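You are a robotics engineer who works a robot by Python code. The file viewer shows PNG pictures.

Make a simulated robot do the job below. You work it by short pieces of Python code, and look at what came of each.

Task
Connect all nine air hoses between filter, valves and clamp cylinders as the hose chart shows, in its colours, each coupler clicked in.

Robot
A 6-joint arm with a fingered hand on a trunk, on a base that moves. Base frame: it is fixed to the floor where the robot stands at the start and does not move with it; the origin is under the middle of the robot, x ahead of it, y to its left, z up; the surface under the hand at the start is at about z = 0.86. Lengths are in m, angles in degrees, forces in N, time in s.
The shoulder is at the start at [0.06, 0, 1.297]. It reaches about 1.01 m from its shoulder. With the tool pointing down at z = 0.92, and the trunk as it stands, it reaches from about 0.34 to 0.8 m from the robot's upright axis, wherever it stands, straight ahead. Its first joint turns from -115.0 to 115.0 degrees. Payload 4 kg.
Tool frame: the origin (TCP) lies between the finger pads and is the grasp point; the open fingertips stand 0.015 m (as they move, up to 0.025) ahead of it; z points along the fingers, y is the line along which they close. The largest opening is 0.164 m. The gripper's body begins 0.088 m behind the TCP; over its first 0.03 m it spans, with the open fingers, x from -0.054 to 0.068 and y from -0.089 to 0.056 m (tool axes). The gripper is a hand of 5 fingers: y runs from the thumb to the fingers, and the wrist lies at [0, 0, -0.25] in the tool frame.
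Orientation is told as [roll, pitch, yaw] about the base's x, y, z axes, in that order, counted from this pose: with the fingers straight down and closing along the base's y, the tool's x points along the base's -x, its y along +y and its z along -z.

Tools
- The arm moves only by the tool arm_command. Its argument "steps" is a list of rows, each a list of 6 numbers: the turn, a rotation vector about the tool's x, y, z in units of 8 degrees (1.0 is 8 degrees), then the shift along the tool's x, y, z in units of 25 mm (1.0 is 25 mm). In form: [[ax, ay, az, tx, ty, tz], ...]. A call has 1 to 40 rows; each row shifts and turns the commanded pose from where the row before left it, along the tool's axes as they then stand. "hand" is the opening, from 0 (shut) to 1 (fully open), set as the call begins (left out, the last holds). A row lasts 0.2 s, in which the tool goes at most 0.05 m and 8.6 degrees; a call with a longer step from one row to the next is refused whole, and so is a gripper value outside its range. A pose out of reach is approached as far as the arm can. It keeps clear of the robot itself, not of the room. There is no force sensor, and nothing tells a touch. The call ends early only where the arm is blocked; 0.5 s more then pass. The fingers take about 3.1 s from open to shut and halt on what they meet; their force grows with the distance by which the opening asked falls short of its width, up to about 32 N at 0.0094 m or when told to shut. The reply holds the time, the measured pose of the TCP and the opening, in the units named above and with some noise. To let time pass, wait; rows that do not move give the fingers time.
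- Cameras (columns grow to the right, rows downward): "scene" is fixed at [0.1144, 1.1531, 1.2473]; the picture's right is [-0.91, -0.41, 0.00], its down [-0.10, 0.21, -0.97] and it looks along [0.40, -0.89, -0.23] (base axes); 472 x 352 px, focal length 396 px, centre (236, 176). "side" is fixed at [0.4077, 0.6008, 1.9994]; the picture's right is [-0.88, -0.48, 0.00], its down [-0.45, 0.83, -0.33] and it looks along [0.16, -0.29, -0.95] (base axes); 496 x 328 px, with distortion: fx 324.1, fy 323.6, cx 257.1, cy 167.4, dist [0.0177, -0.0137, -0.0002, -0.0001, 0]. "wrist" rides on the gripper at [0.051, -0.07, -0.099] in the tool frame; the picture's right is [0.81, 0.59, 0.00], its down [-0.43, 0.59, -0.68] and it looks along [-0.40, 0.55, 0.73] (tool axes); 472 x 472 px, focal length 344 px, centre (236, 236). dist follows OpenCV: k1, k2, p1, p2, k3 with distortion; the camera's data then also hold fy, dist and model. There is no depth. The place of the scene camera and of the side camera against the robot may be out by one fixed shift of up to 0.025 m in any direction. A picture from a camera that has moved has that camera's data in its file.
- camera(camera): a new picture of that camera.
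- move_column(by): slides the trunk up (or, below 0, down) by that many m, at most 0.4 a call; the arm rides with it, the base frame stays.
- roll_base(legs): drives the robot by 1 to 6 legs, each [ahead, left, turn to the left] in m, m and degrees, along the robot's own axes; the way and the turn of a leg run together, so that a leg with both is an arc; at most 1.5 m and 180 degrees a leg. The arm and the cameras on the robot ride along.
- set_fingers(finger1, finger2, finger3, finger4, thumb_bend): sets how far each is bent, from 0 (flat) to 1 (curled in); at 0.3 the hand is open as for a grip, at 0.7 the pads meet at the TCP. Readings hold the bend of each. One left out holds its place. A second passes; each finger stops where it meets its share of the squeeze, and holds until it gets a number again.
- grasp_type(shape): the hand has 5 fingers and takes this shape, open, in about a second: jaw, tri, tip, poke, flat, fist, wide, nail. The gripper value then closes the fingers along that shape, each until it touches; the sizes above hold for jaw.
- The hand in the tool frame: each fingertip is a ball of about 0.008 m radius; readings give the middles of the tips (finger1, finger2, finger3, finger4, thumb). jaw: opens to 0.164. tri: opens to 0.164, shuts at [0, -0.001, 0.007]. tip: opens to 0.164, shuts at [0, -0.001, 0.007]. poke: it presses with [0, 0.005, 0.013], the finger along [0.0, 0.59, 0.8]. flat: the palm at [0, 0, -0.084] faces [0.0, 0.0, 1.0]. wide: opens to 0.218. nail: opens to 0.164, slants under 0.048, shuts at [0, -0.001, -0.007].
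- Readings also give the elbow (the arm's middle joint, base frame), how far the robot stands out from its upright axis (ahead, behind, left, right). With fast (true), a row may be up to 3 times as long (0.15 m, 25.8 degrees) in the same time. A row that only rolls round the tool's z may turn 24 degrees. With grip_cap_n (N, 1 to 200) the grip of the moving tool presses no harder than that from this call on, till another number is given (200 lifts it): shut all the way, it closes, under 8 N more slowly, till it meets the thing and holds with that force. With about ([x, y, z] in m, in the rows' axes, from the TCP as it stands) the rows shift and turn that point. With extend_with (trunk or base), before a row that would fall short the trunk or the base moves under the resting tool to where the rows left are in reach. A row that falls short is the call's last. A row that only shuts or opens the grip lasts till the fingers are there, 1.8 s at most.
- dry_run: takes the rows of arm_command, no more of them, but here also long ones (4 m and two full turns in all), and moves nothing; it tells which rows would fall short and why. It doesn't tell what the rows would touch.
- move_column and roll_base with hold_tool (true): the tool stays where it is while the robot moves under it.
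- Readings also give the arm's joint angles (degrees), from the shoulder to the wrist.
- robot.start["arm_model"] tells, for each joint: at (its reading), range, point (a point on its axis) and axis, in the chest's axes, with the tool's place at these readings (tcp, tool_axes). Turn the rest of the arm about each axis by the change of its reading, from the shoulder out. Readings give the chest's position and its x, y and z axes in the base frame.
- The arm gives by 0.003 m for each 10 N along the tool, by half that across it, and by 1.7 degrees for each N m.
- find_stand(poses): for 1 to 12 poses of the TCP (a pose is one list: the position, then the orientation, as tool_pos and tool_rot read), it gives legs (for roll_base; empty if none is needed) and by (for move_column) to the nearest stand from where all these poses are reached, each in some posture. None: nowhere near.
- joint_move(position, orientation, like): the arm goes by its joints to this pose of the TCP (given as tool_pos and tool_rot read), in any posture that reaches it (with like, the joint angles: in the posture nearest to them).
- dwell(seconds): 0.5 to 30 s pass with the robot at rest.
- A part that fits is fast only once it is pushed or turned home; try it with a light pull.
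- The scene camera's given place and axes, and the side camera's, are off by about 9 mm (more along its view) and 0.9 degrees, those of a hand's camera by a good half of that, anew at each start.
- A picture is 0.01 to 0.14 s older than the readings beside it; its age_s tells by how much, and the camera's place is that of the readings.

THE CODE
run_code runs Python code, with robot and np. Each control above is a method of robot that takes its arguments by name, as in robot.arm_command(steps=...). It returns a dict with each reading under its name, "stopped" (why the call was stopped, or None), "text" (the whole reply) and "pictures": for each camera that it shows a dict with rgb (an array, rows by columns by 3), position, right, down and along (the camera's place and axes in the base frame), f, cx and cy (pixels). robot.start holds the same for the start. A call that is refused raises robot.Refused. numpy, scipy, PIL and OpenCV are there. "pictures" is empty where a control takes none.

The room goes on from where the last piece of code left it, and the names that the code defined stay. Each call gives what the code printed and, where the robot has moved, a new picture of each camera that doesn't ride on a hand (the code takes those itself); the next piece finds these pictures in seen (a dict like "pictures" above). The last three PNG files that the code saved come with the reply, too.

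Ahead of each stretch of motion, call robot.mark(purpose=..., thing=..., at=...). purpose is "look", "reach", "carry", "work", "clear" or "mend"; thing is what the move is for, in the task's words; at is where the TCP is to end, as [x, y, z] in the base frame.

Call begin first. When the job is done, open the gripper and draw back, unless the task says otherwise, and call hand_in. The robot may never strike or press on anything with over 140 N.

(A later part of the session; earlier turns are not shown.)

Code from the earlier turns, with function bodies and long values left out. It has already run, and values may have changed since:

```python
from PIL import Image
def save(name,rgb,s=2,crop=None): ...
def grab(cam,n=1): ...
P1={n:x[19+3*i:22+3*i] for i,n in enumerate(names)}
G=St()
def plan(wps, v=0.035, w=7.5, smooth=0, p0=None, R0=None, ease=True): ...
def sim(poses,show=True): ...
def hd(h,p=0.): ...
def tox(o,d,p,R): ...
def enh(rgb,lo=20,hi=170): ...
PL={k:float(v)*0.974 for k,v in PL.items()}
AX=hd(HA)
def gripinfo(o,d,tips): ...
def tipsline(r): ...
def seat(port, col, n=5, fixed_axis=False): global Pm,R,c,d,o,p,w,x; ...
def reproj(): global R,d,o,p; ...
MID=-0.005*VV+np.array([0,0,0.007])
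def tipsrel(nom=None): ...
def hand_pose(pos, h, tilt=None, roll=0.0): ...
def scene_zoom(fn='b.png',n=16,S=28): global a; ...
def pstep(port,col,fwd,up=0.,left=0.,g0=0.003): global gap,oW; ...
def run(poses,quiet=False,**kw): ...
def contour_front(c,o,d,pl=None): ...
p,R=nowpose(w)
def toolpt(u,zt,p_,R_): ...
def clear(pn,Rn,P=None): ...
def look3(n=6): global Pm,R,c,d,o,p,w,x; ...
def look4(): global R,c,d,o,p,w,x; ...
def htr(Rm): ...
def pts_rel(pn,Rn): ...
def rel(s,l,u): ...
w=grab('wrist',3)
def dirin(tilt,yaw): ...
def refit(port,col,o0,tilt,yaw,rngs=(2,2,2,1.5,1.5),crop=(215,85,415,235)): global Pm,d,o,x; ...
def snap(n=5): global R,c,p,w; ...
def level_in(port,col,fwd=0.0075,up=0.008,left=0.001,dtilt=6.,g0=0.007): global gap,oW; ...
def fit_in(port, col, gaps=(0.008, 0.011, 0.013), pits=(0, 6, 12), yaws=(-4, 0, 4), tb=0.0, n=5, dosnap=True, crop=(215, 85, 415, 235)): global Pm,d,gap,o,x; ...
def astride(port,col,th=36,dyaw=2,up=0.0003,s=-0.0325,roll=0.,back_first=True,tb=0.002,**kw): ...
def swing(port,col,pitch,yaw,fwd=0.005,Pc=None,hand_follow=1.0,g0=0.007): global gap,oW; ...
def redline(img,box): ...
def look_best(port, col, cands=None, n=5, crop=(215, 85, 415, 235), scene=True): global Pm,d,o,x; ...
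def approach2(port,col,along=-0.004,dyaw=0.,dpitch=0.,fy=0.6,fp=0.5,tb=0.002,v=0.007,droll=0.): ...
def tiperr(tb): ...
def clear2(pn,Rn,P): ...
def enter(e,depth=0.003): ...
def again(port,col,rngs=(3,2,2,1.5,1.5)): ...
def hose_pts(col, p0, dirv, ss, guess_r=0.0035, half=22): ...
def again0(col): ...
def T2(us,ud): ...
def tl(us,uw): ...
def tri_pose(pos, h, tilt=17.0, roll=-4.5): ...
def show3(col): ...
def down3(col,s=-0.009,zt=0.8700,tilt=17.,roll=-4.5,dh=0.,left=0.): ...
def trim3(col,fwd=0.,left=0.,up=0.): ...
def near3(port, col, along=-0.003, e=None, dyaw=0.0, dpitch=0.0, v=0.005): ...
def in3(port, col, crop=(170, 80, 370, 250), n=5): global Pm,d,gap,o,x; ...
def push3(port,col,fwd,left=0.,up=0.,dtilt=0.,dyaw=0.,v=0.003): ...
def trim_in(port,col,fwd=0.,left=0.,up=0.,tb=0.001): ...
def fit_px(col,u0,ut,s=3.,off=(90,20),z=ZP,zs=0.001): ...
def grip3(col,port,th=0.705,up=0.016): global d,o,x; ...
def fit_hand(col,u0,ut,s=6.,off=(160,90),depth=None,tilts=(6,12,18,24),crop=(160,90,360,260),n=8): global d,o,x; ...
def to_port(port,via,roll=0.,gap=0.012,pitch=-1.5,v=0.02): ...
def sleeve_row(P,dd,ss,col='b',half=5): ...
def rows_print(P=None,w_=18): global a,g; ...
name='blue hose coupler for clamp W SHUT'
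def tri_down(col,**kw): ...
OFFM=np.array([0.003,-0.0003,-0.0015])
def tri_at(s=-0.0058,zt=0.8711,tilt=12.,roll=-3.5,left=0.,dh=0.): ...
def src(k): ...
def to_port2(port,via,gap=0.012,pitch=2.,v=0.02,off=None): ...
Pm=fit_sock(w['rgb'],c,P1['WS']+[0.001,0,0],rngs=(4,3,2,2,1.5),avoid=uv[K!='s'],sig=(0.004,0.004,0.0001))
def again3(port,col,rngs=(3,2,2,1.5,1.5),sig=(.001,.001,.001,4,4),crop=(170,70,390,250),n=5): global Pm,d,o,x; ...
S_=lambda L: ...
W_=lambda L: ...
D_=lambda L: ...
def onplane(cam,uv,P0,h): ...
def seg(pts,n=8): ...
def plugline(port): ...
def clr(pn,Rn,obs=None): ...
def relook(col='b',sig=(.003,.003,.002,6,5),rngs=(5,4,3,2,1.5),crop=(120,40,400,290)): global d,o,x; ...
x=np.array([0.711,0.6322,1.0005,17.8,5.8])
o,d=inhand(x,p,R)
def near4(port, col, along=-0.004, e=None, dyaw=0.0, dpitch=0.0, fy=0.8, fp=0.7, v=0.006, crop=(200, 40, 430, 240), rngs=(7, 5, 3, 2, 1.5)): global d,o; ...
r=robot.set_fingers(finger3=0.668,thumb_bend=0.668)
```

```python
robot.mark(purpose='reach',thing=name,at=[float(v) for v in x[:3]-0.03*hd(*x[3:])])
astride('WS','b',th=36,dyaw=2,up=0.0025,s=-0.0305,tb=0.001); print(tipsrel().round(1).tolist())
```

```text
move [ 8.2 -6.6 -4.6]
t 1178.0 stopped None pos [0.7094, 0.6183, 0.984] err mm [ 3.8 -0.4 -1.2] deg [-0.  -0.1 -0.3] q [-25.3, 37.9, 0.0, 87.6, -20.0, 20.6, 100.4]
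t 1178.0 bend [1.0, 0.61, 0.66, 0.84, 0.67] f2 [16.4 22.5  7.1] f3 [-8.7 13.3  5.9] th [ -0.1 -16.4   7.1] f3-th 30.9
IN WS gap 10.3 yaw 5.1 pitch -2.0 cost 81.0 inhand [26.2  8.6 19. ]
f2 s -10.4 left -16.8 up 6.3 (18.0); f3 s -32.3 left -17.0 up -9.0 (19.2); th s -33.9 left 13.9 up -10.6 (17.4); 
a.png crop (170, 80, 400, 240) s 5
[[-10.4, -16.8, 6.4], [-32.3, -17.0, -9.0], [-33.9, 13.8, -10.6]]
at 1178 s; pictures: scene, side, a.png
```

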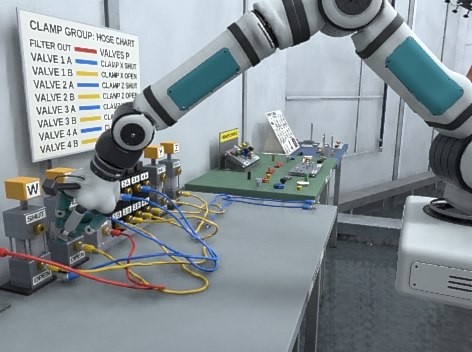

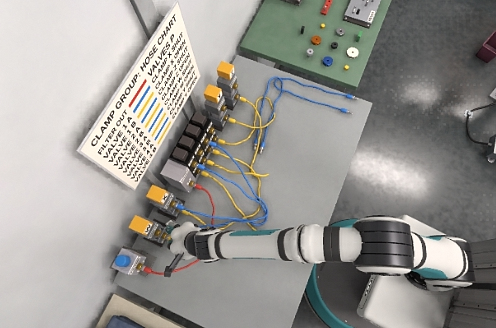

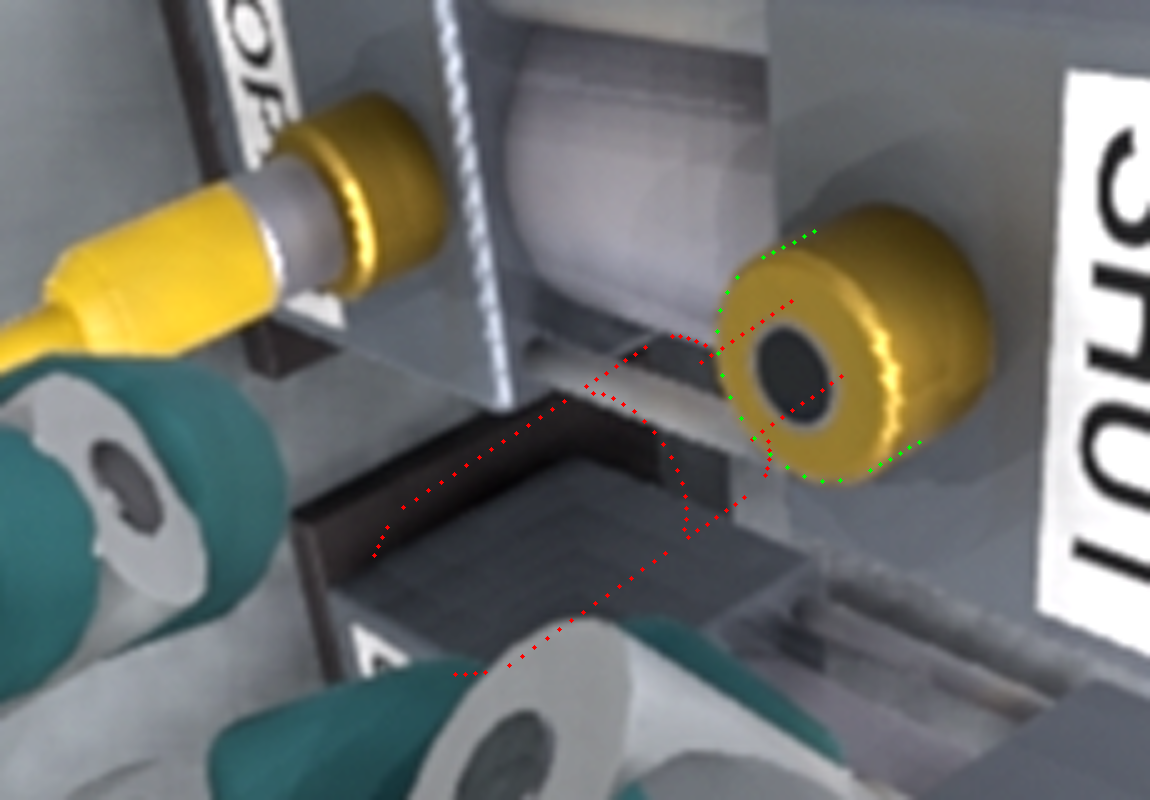

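```python
snap(); save('a.png',enh(w['rgb'],5,220),2.5); a=grab('scene',8); save('b.png',a['rgb'],7,(10,180,230,310))
```

```text
at 1178 s; pictures: a.png, b.png
```

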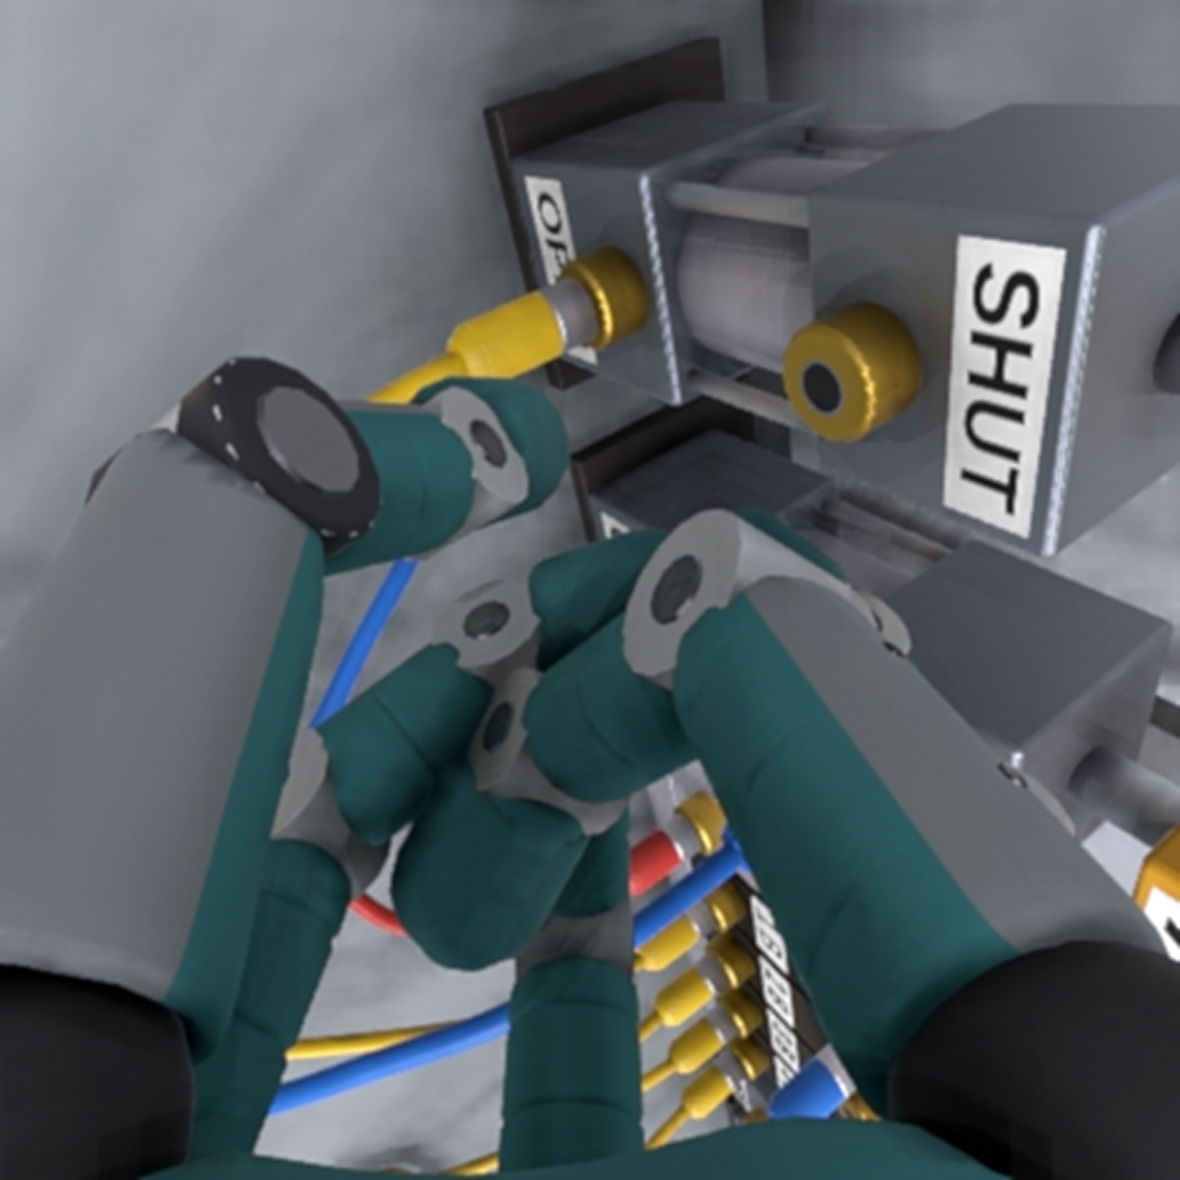

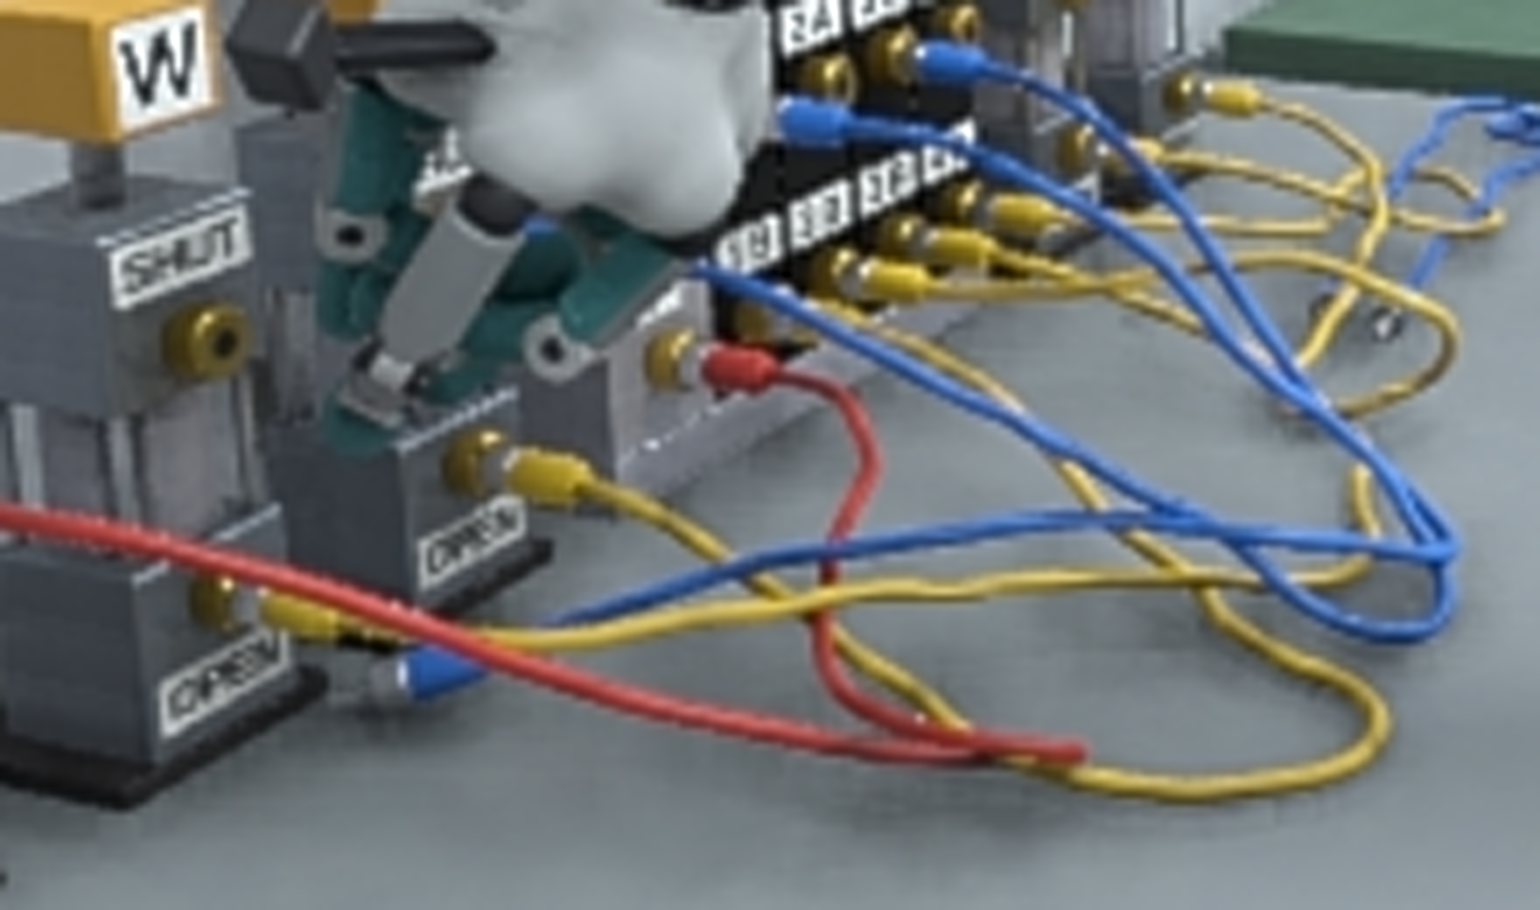

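```python
x=np.array([0.742,0.590,0.8745,37,-18.]); dd=hd(*x[3:]); M=x[:3]-0.031*dd; print(M)
for t_,rl in ((16,-20),(22,-20),(22,-15),(16,-14)):
    print(t_,rl,{k:v for k,v in clr(*hand_pose(M-[0,0,0.004],35,t_,rl)).items() if v[0]<14})
pg,Rg=hand_pose(M,35,19,-17); axz=-Rg[:,2]
robot.mark(purpose='mend',thing=name,at=[float(v) for v in pg])
ps=plan([hand_pose([0.695,0.60,0.97],22,28,-8),(pg+axz*0.055-OFFM,Rg),(pg+axz*0.024-OFFM,Rg,0.012)],v=0.018,w=5,smooth=1); sim(ps)
print([min(clr(*a_).items(),key=lambda kv:kv[1][0]) for a_ in ps][::2])
r=run(ps); tipsline(r); relook(sig=(.005,.005,.002,8,5),rngs=(8,6,4,3,2,1.5),crop=(120,10,400,290))
```

```text
[0.71845403 0.57225684 0.88407953]
16 -20 {'XOp': (5, 'f3'), 'WOp': (3, 'f1'), 'WO': (-4, 'th'), 'XO': (5, 'f3'), 'red2': (-8, 'cam'), 'face': (12, 'f2')}
22 -20 {'XS': (10, 'palm'), 'XOp': (5, 'f3'), 'WOp': (9, 'f1'), 'WO': (-3, 'th'), 'XO': (3, 'f3'), 'red2': (-1, 'cam')}
22 -15 {'XS': (2, 'palm'), 'XOp': (2, 'f3'), 'WOp': (11, 'f1'), 'WO': (-6, 'th'), 'XO': (-1, 'f3'), 'red2': (9, 'cam')}
16 -14 {'XS': (5, 'palm'), 'XOp': (1, 'f3'), 'WOp': (6, 'f1'), 'WO': (-8, 'th'), 'XO': (0, 'f3'), 'red2': (6, 'cam'), 'face': (8, 'f2')}
rows 10 min [-25.  38.   0.  80. -23.  22.  75.] max [-24.  47.   0.  87. -18.  34.  97.] end [-24.  47.   0.  80. -23.  33.  75.] err 0.0 maxstep 5.1
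[('WSs', (20, 'f2')), ('XS', (30, 'f3')), ('XS', (15, 'f3')), ('XS', (0, 'f3')), ('WO', (-2, 'th'))]
t 1180.5 stopped None pos [0.7069, 0.5749, 0.9128] err mm [ 2.3 -0.7 -1.8] deg [-0.1 -0.3 -0.3] q [-24.1, 46.4, 0.0, 80.5, -23.2, 32.7, 76.0]
t 1180.5 bend [1.0, 0.61, 0.66, 0.84, 0.67] f2 [16.4 22.5  7.1] f3 [-8.7 13.3  5.9] th [ -0.1 -16.4   7.1] f3-th 30.9
fit [0.7432 0.5909 0.8734] [ 34.9 -17.8] {'s': (28, -0.13), 'f': (15, 0.04), 'h': (8, 0.21), 'c': (11, 0.63), 'n': (14, -0.02), 'e': (8, 0.18), 't': (0, None)} sd [0.34 0.2  0.37 0.78 0.68]
[[-27.7, -7.8, 38.8], [-49.8, -9.0, 23.8], [-47.0, 20.2, 13.7]] [ 2.9 -0.2 -1.2]
f2 s -27.7 left -18.3 up 35.1 (39.6); f3 s -49.8 left -15.2 up 20.3 (25.4); th s -47.0 left 15.5 up 18.7 (24.3); 
a.png crop (120, 10, 400, 290) s 4
at 1180 s; pictures: scene, side, a.png
```

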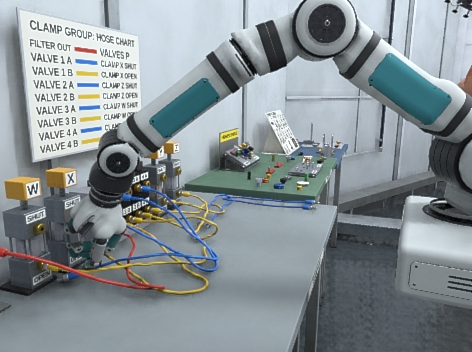

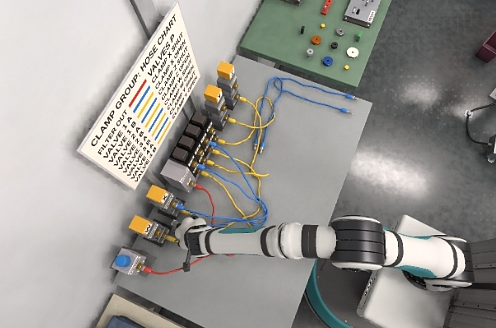

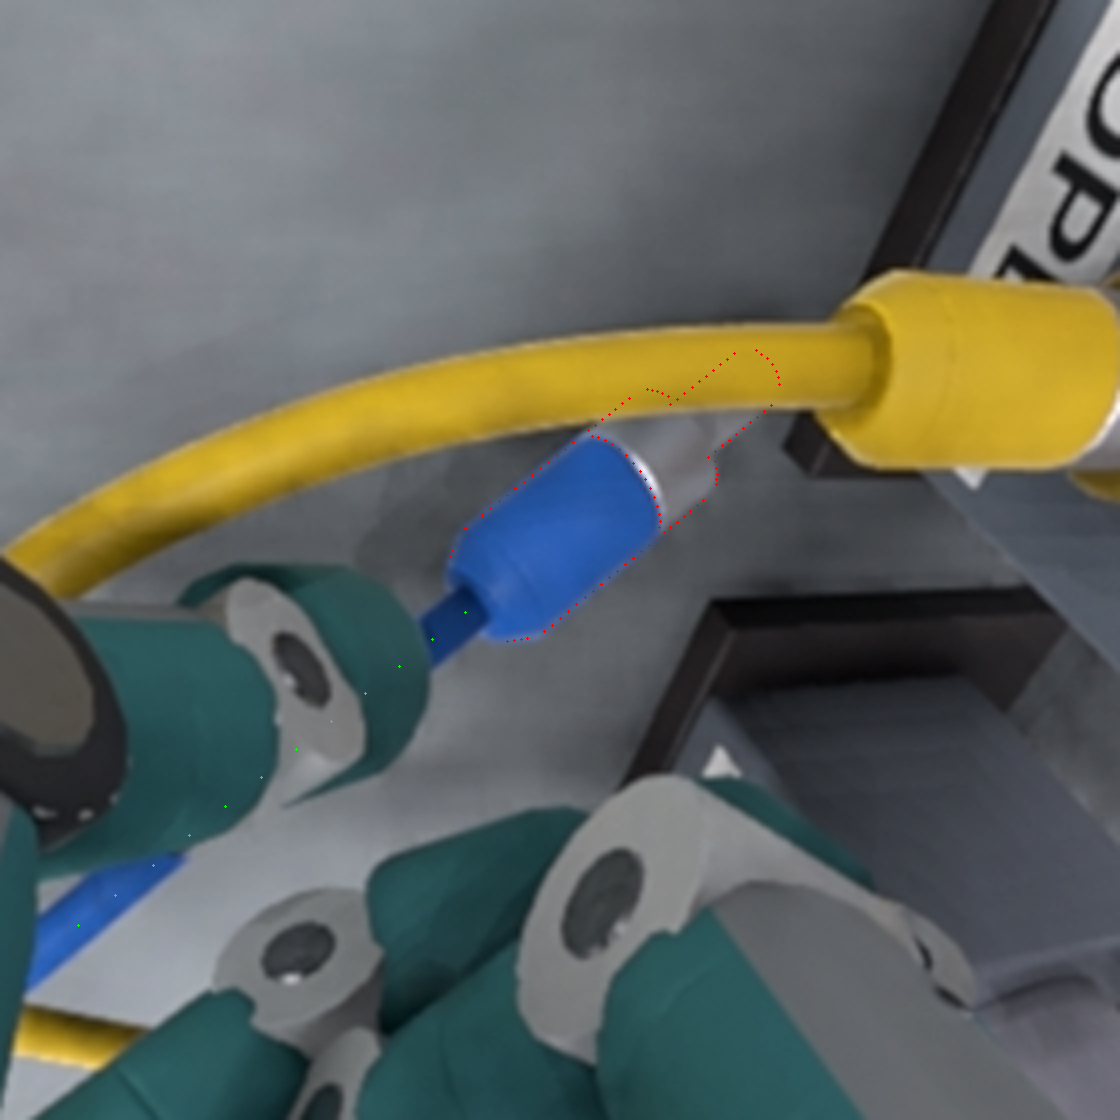

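```python
dd=hd(*x[3:]); M=x[:3]-0.0305*dd+[0,0,-0.004]+hd(35)*0.001; pg,Rg=hand_pose(M,35,19,-17)
r=run(plan([(pg-OFFM,Rg,0.006)],w=4,smooth=0.7)); tipsline(r)
x[4]=-13; x[2]-=0.002; relook(sig=(.004,.004,.002,6,5)); print((np.array(G.last['fingertips'])@R.T+p)[[2,4],2])
```

```text
t 1182.0 stopped None pos [0.7204, 0.5768, 0.887] err mm [ 3.9 -0.4 -0.5] deg [-0.  -0.2 -0.3] q [-23.8, 50.6, 0.0, 77.0, -23.3, 32.0, 75.9]
t 1182.0 bend [1.0, 0.61, 0.66, 0.84, 0.67] f2 [16.4 22.5  7.1] f3 [-8.7 13.3  5.9] th [ -0.1 -16.4   7.1] f3-th 30.9
fit [0.7445 0.593  0.8717] [ 35.3 -13.8] {'s': (22, -0.17), 'f': (6, 0.25), 'h': (7, 0.15), 'c': (12, 0.06), 'n': (13, 0.1), 'e': (5, -0.05), 't': (7, 0.05)} sd [0.28 0.2  0.27 0.4  0.3 ]
[[-10.7, -13.9, 19.2], [-33.8, -15.0, 5.8], [-31.6, 14.1, -4.4]] [ 3.1  0.3 -0. ]
f2 s -10.7 left -18.8 up 14.5 (23.8); f3 s -33.8 left -16.0 up 1.3 (16.1); th s -31.6 left 14.8 up -0.3 (14.8); 
a.png crop (120, 40, 400, 290) s 4
[0.88534208 0.87490717]
at 1182 s; pictures: scene, side, a.png
```

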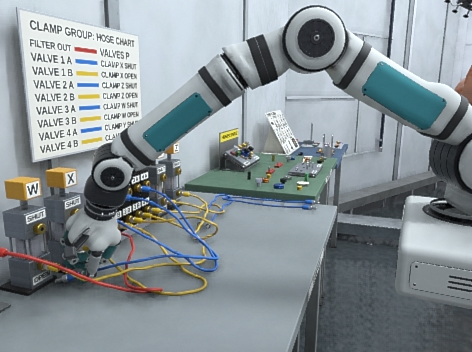

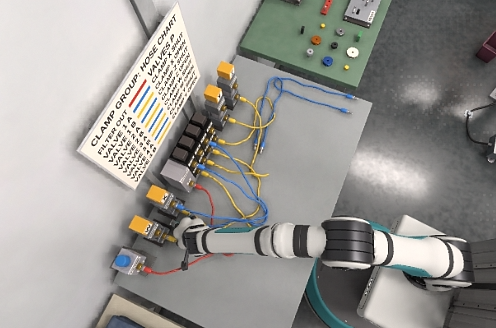

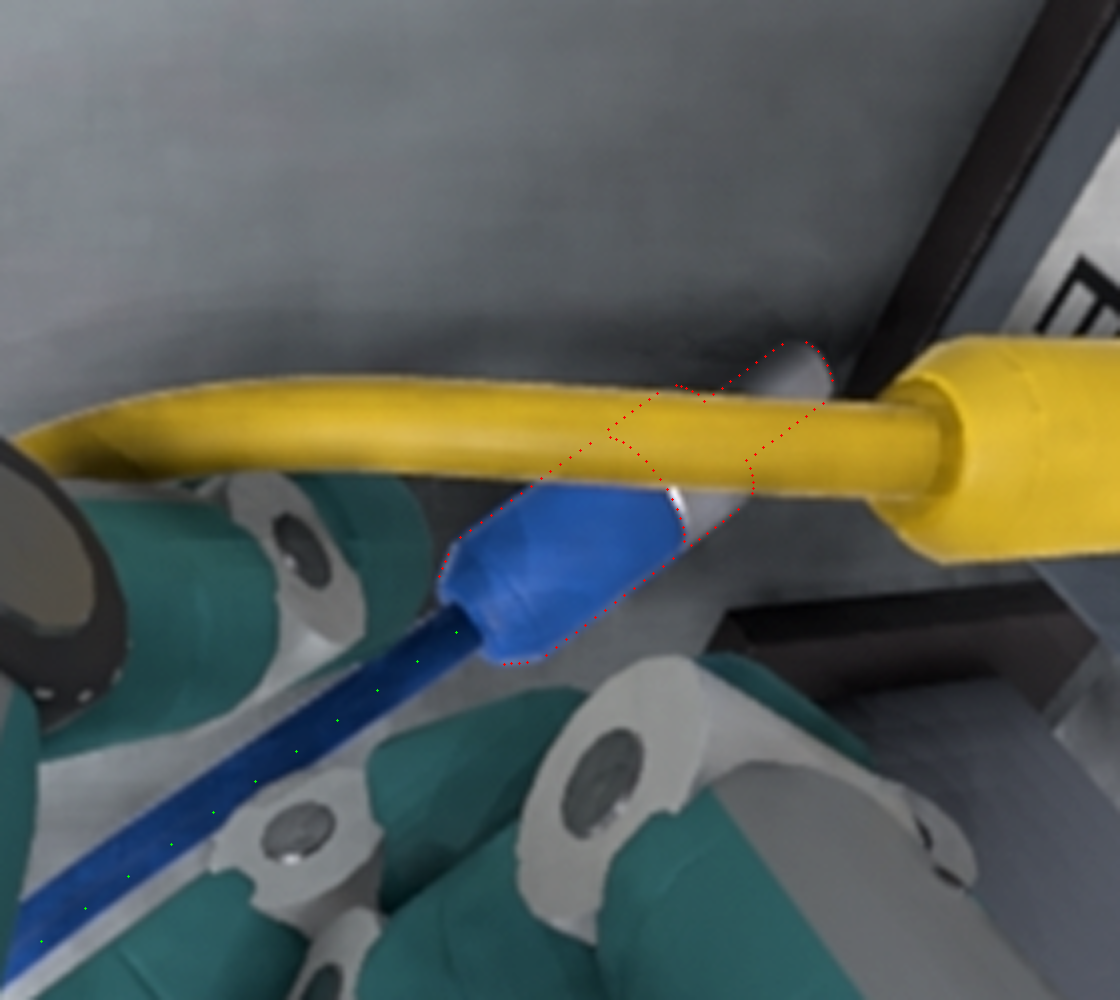

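```python
r=robot.set_fingers(finger3=0.718,thumb_bend=0.707); G.last=r; tipsline(r)
relook(); Image.open('a.png').save('b.png')
robot.mark(purpose='carry',thing=name,at=[float(v) for v in P1['WS']-AX*0.05])
r=run(plan([(G.p-R[:,2]*0.012-hd(35)*0.003,G.R,0.005),(G.p-R[:,2]*0.028-hd(35)*0.012,G.R,0.008)],smooth=0.7)); tipsline(r)
snap(); x=tox(o,d,p,R); relook(rngs=(7,5,4,3,2,1.5)); print('in-hand tilt',np.degrees(np.arcsin(d[2])))
```

```text
t 1183.1 bend [1.0, 0.61, 0.69, 0.84, 0.7] f2 [16.4 22.5  7.1] f3 [-6.3  7.1  7.2] th [  0.3 -10.8   7.1] f3-th 19.1
fit [0.7449 0.5924 0.8722] [ 31.7 -16.2] {'s': (21, -0.05), 'f': (7, 0.12), 'h': (4, 0.86), 'c': (10, -0.11), 'n': (14, -0.15), 'e': (9, -0.07), 't': (2, 0.13)} sd [0.41 0.27 0.39 0.63 0.46]
[[-10.3, -13.7, 18.7], [-31.4, -10.2, 1.5], [-30.2, 8.1, -3.6]] [3.4 0.4 0.1]
f2 s -10.3 left -18.6 up 13.8 (23.2); f3 s -31.4 left -10.2 up -1.5 (10.3); th s -30.2 left 8.8 up -1.0 (8.9); 
a.png crop (120, 40, 400, 290) s 4
t 1184.7 stopped None pos [0.6968, 0.5716, 0.9113] err mm [ 2.1  0.1 -1.5] deg [-0.1 -0.3 -0.3] q [-24.1, 45.0, 0.0, 83.2, -24.1, 31.4, 77.1]
t 1184.7 bend [1.0, 0.61, 0.69, 0.84, 0.7] f2 [16.4 22.5  7.1] f3 [-4.8  8.   7.1] th [-1.  -9.9  7.5] f3-th 18.3
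fit [0.7236 0.5844 0.8932] [ 32.1 -21.3] {'s': (28, 0.03), 'f': (15, -0.0), 'h': (4, -0.03), 'c': (13, -0.08), 'n': (19, -0.06), 'e': (9, 0.09), 't': (3, 0.16)} sd [0.29 0.2  0.29 0.38 0.25]
[[-13.7, -11.1, 21.0], [-31.9, -7.6, 3.2], [-31.9, 9.4, -3.5]] [ 2.2 -0.  -0.7]
f2 s -13.7 left -16.7 up 16.8 (23.7); f3 s -31.9 left -8.2 up 0.9 (8.3); th s -31.9 left 10.0 up -0.7 (10.0); 
a.png crop (120, 40, 400, 290) s 4
in-hand tilt 40.258856227908694
at 1185 s; pictures: scene, side, b.png, a.png
```

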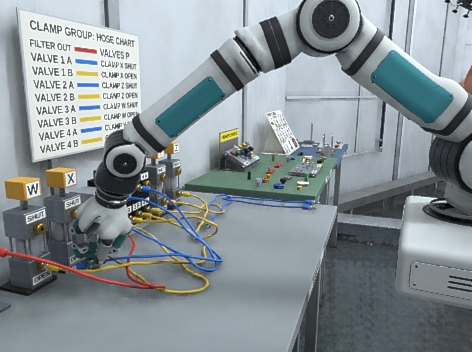

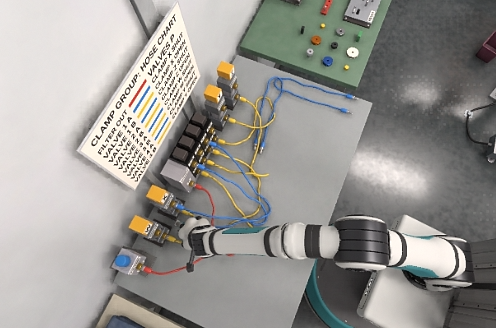

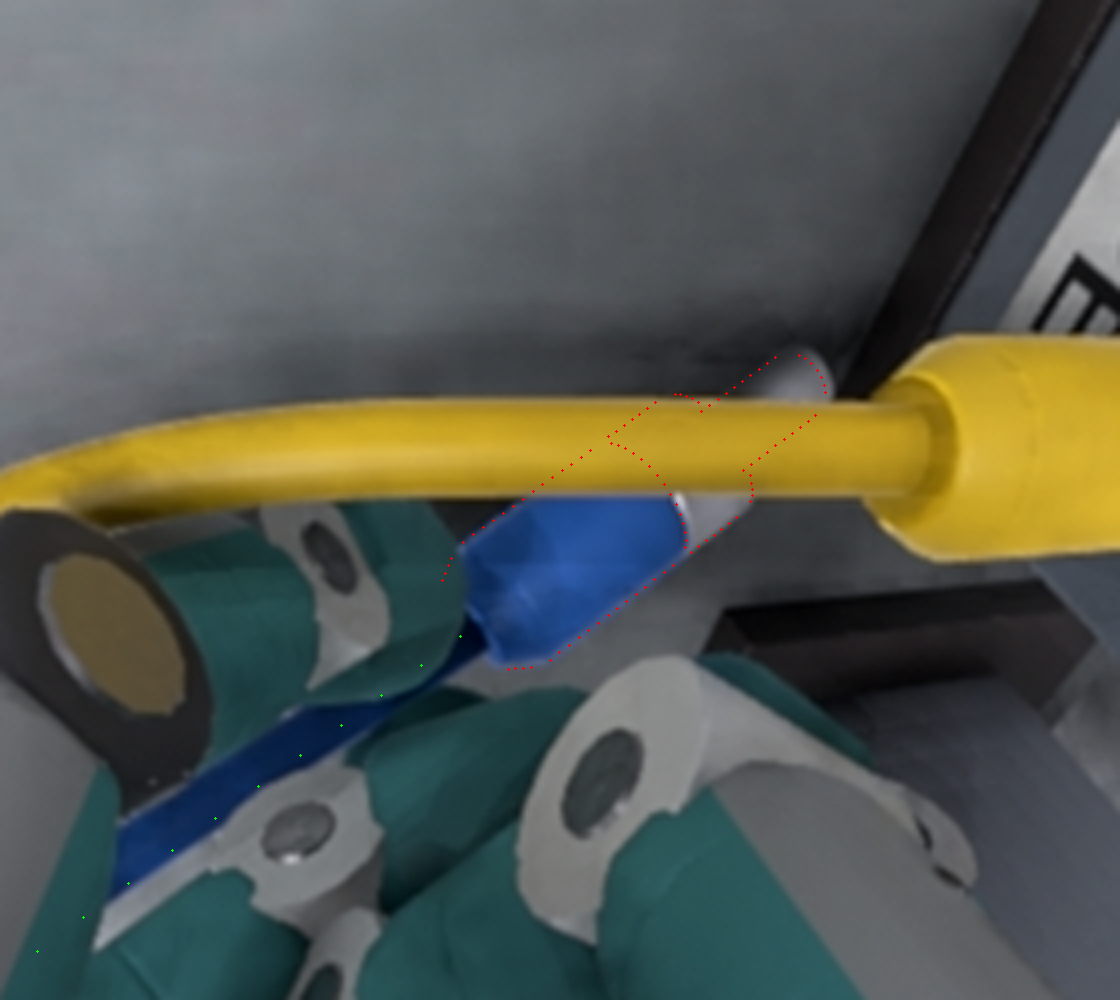

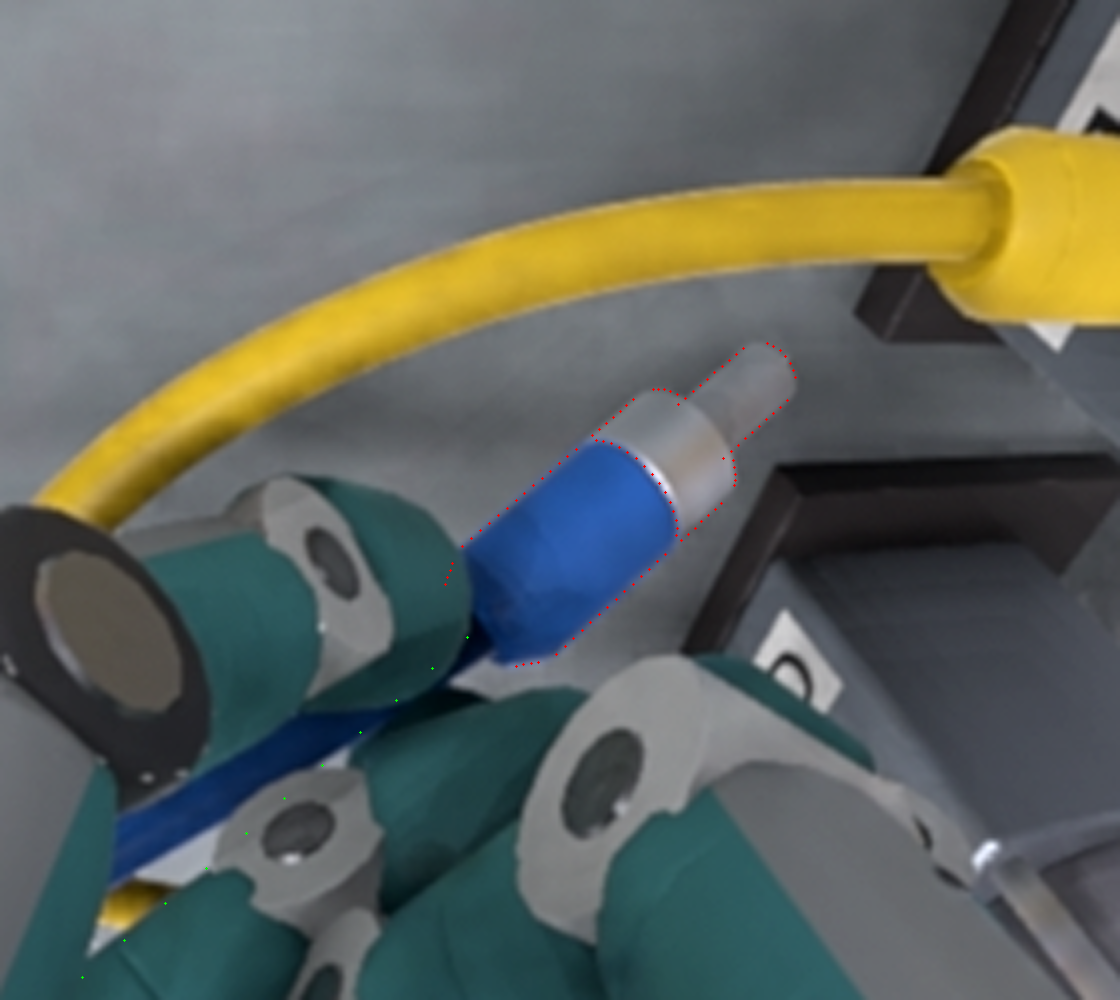

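```python
Mc=p+R@MID; end=P1['WS']-AX*0.076+[0,-0.003,-0.003]-OFFM
ps=plan([hand_pose(Mc+[-0.012,0.012,0.035]-OFFM,28,21,-14),hand_pose([0.678,0.605,0.972],10,24,-5),hand_pose(end,-2,24,0)+(0.01,)],v=0.016,w=4.5,smooth=1.2); sim(ps)
r=run(ps); tipsline(r)
snap(); save('a.png',enh(w['rgb'],5,200),5,(170,40,420,260)); a=grab('scene',12); save('b.png',a['rgb'],12,(20,190,130,280))
```

```text
rows 12 min [-28.  39.   0.  79. -24.  32.  78.] max [-25.  44.   0.  85. -18.  41. 114.] end [-28.  40.   0.  79. -18.  41. 114.] err 0.0 maxstep 4.1
t 1187.5 stopped None pos [0.6853, 0.6211, 0.9907] err mm [ 3.2  1.7 -0.3] deg [-0.1 -0.1 -0.1] q [-27.9, 40.2, 0.0, 78.6, -18.0, 41.3, 113.5]
t 1187.5 bend [1.0, 0.61, 0.69, 0.84, 0.7] f2 [16.4 22.5  7.1] f3 [-4.8  8.   7.1] th [-1.  -9.9  7.5] f3-th 18.3
at 1188 s; pictures: scene, side, a.png, b.png
```

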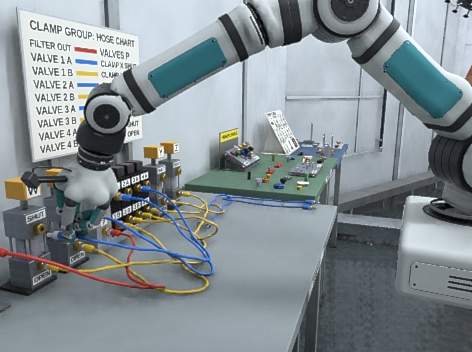

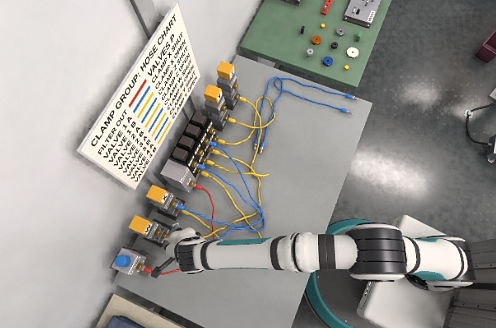

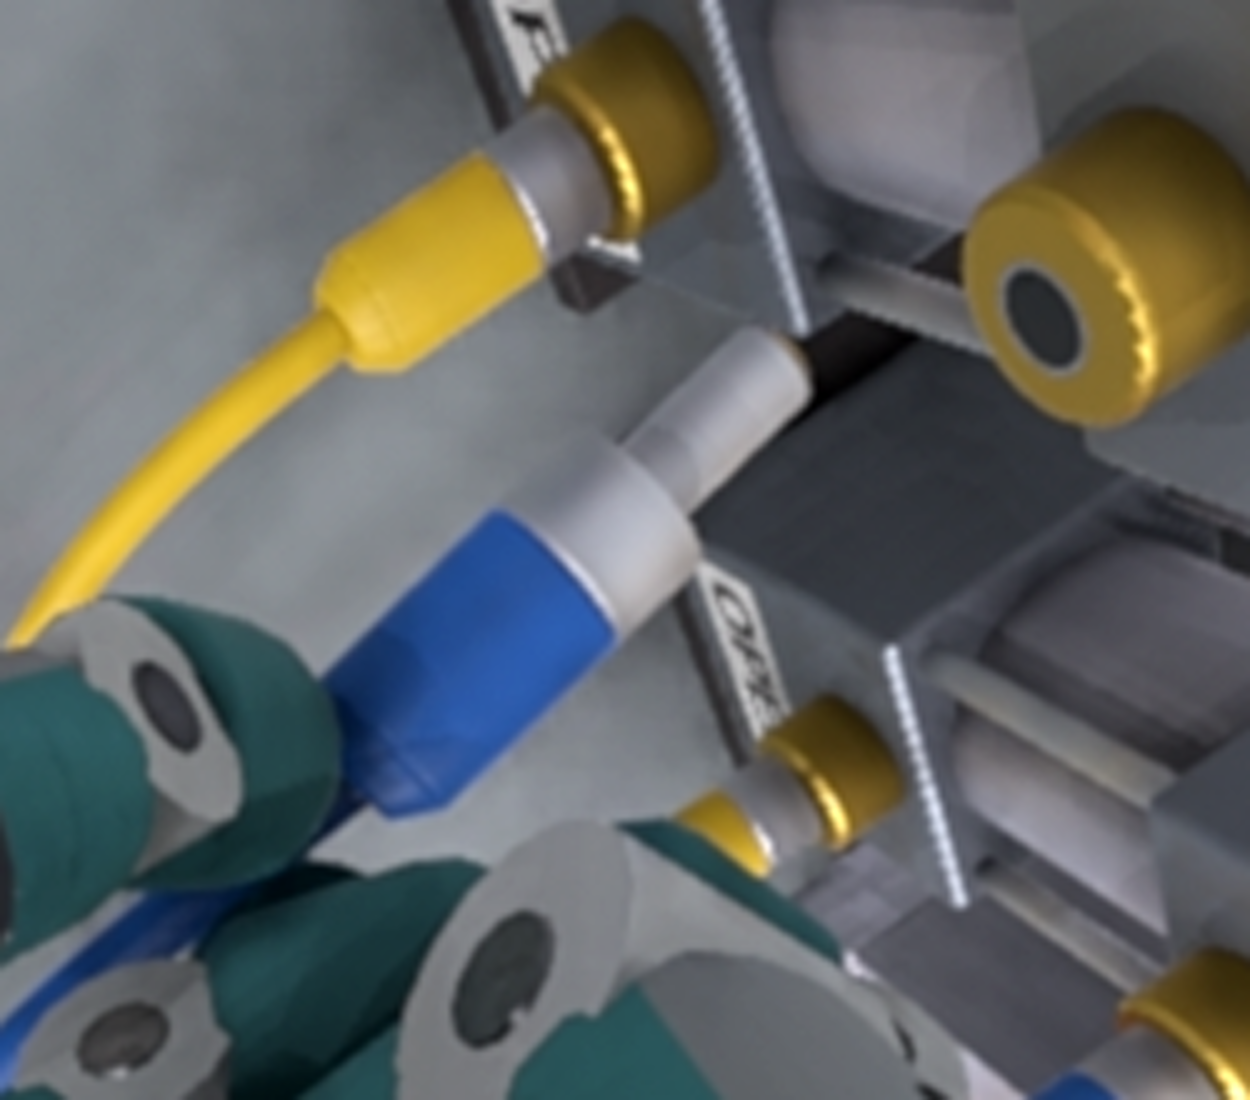

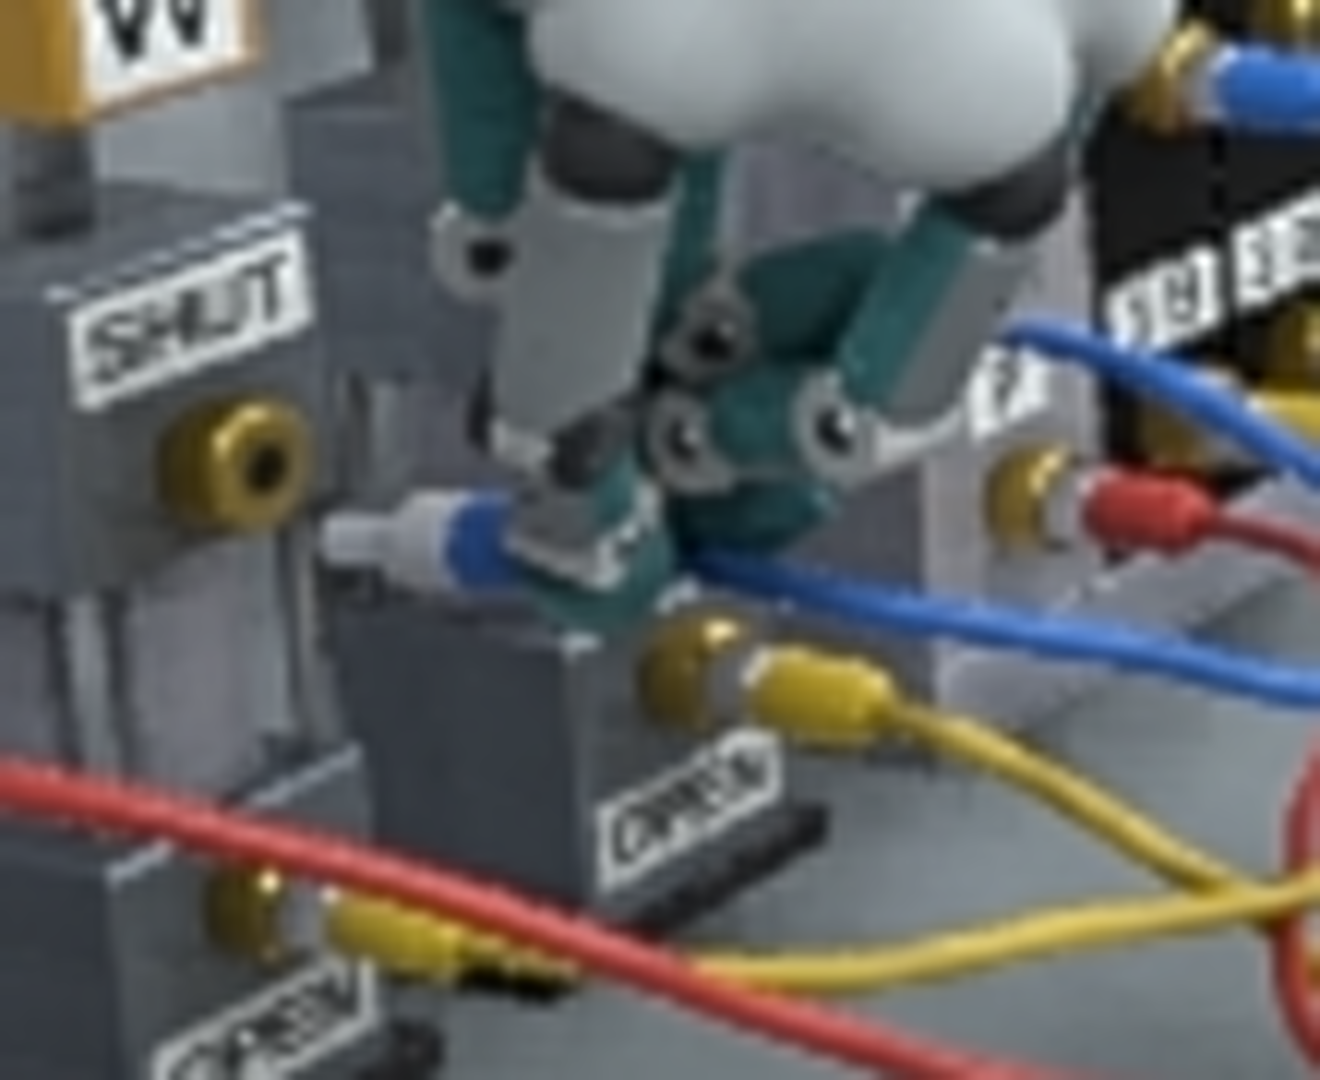

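```python
fit_hand('b',(555,572),(785,352),s=5.,off=(170,40),tilts=(22,27,32),crop=(190,40,420,240)); again3('WS','b',crop=(190,40,430,240)); gripinfo(o,d,G.last['fingertips']); z_=scene_zoom(); e=tiperr(0.002); print(htr(R))
```

```text
[(40, np.float64(980.7), 1), (40, np.float64(980.7), 1), (40, np.float64(980.7), 1), (40, np.float64(980.7), 1), (40, np.float64(980.7), 1), (40, np.float64(980.7), 1), (46, np.float64(981.6), 0), (54, np.float64(981.9), 4), (54, np.float64(981.8), 4)]
fit [0.7166 0.6284 0.9807] [17.8  1. ] {'s': (28, 0.02), 'f': (15, 0.02), 'h': (4, 0.06), 'c': (11, -0.02), 'n': (20, -0.35), 'e': (10, -0.0), 't': (5, 0.14)} sd [0.12 0.16 0.25 0.31 0.41]
inhand [25.8 -0.7 21.4] tilt 21.7 yaw 3.5 cost 41.4 tips [[-15.3, -21.0, 12.6], [-34.2, -6.5, 2.8], [-29.5, 11.1, 1.6]]
a.png crop (190, 40, 420, 240) s 6
fit [0.7167 0.6284 0.9807] [17.8  1.1] {'s': (28, 0.05), 'f': (15, -0.01), 'h': (4, 0.08), 'c': (10, -0.05), 'n': (20, -0.34), 'e': (10, 0.02), 't': (5, 0.15)} sd [0.13 0.16 0.25 0.31 0.41]
inhand [25.8 -0.7 21.5] tilt 21.6 yaw 3.5 cost 42.6 tips [[-15.3, -21.0, 12.6], [-34.2, -6.5, 2.9], [-29.5, 11.1, 1.7]]
sock [0.76   0.6293 0.9849] d [-0.3  0.4  0.1] {'o': (12, 0.02), 'r': (12, -0.06), 'd': (24, 0.2)} sd [0.11 0.08 0.12]
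tip-sock along,left,up mm [-19.8   8.4  -3.8] yaw 12.3 pitch 1.1
vs map [-0.8 -0.2  0.1]
a.png crop (190, 40, 430, 240) s 6
f2 s -15.3 left -21.0 up 12.5 (24.5); f3 s -34.2 left -6.5 up 2.9 (7.1); th s -29.5 left 11.1 up 1.7 (11.3); 
tip err with tb [-18.8   7.4  -5.4]
[-2.0793602  24.1826507   0.05338175]
at 1188 s; pictures: a.png, b.png
```

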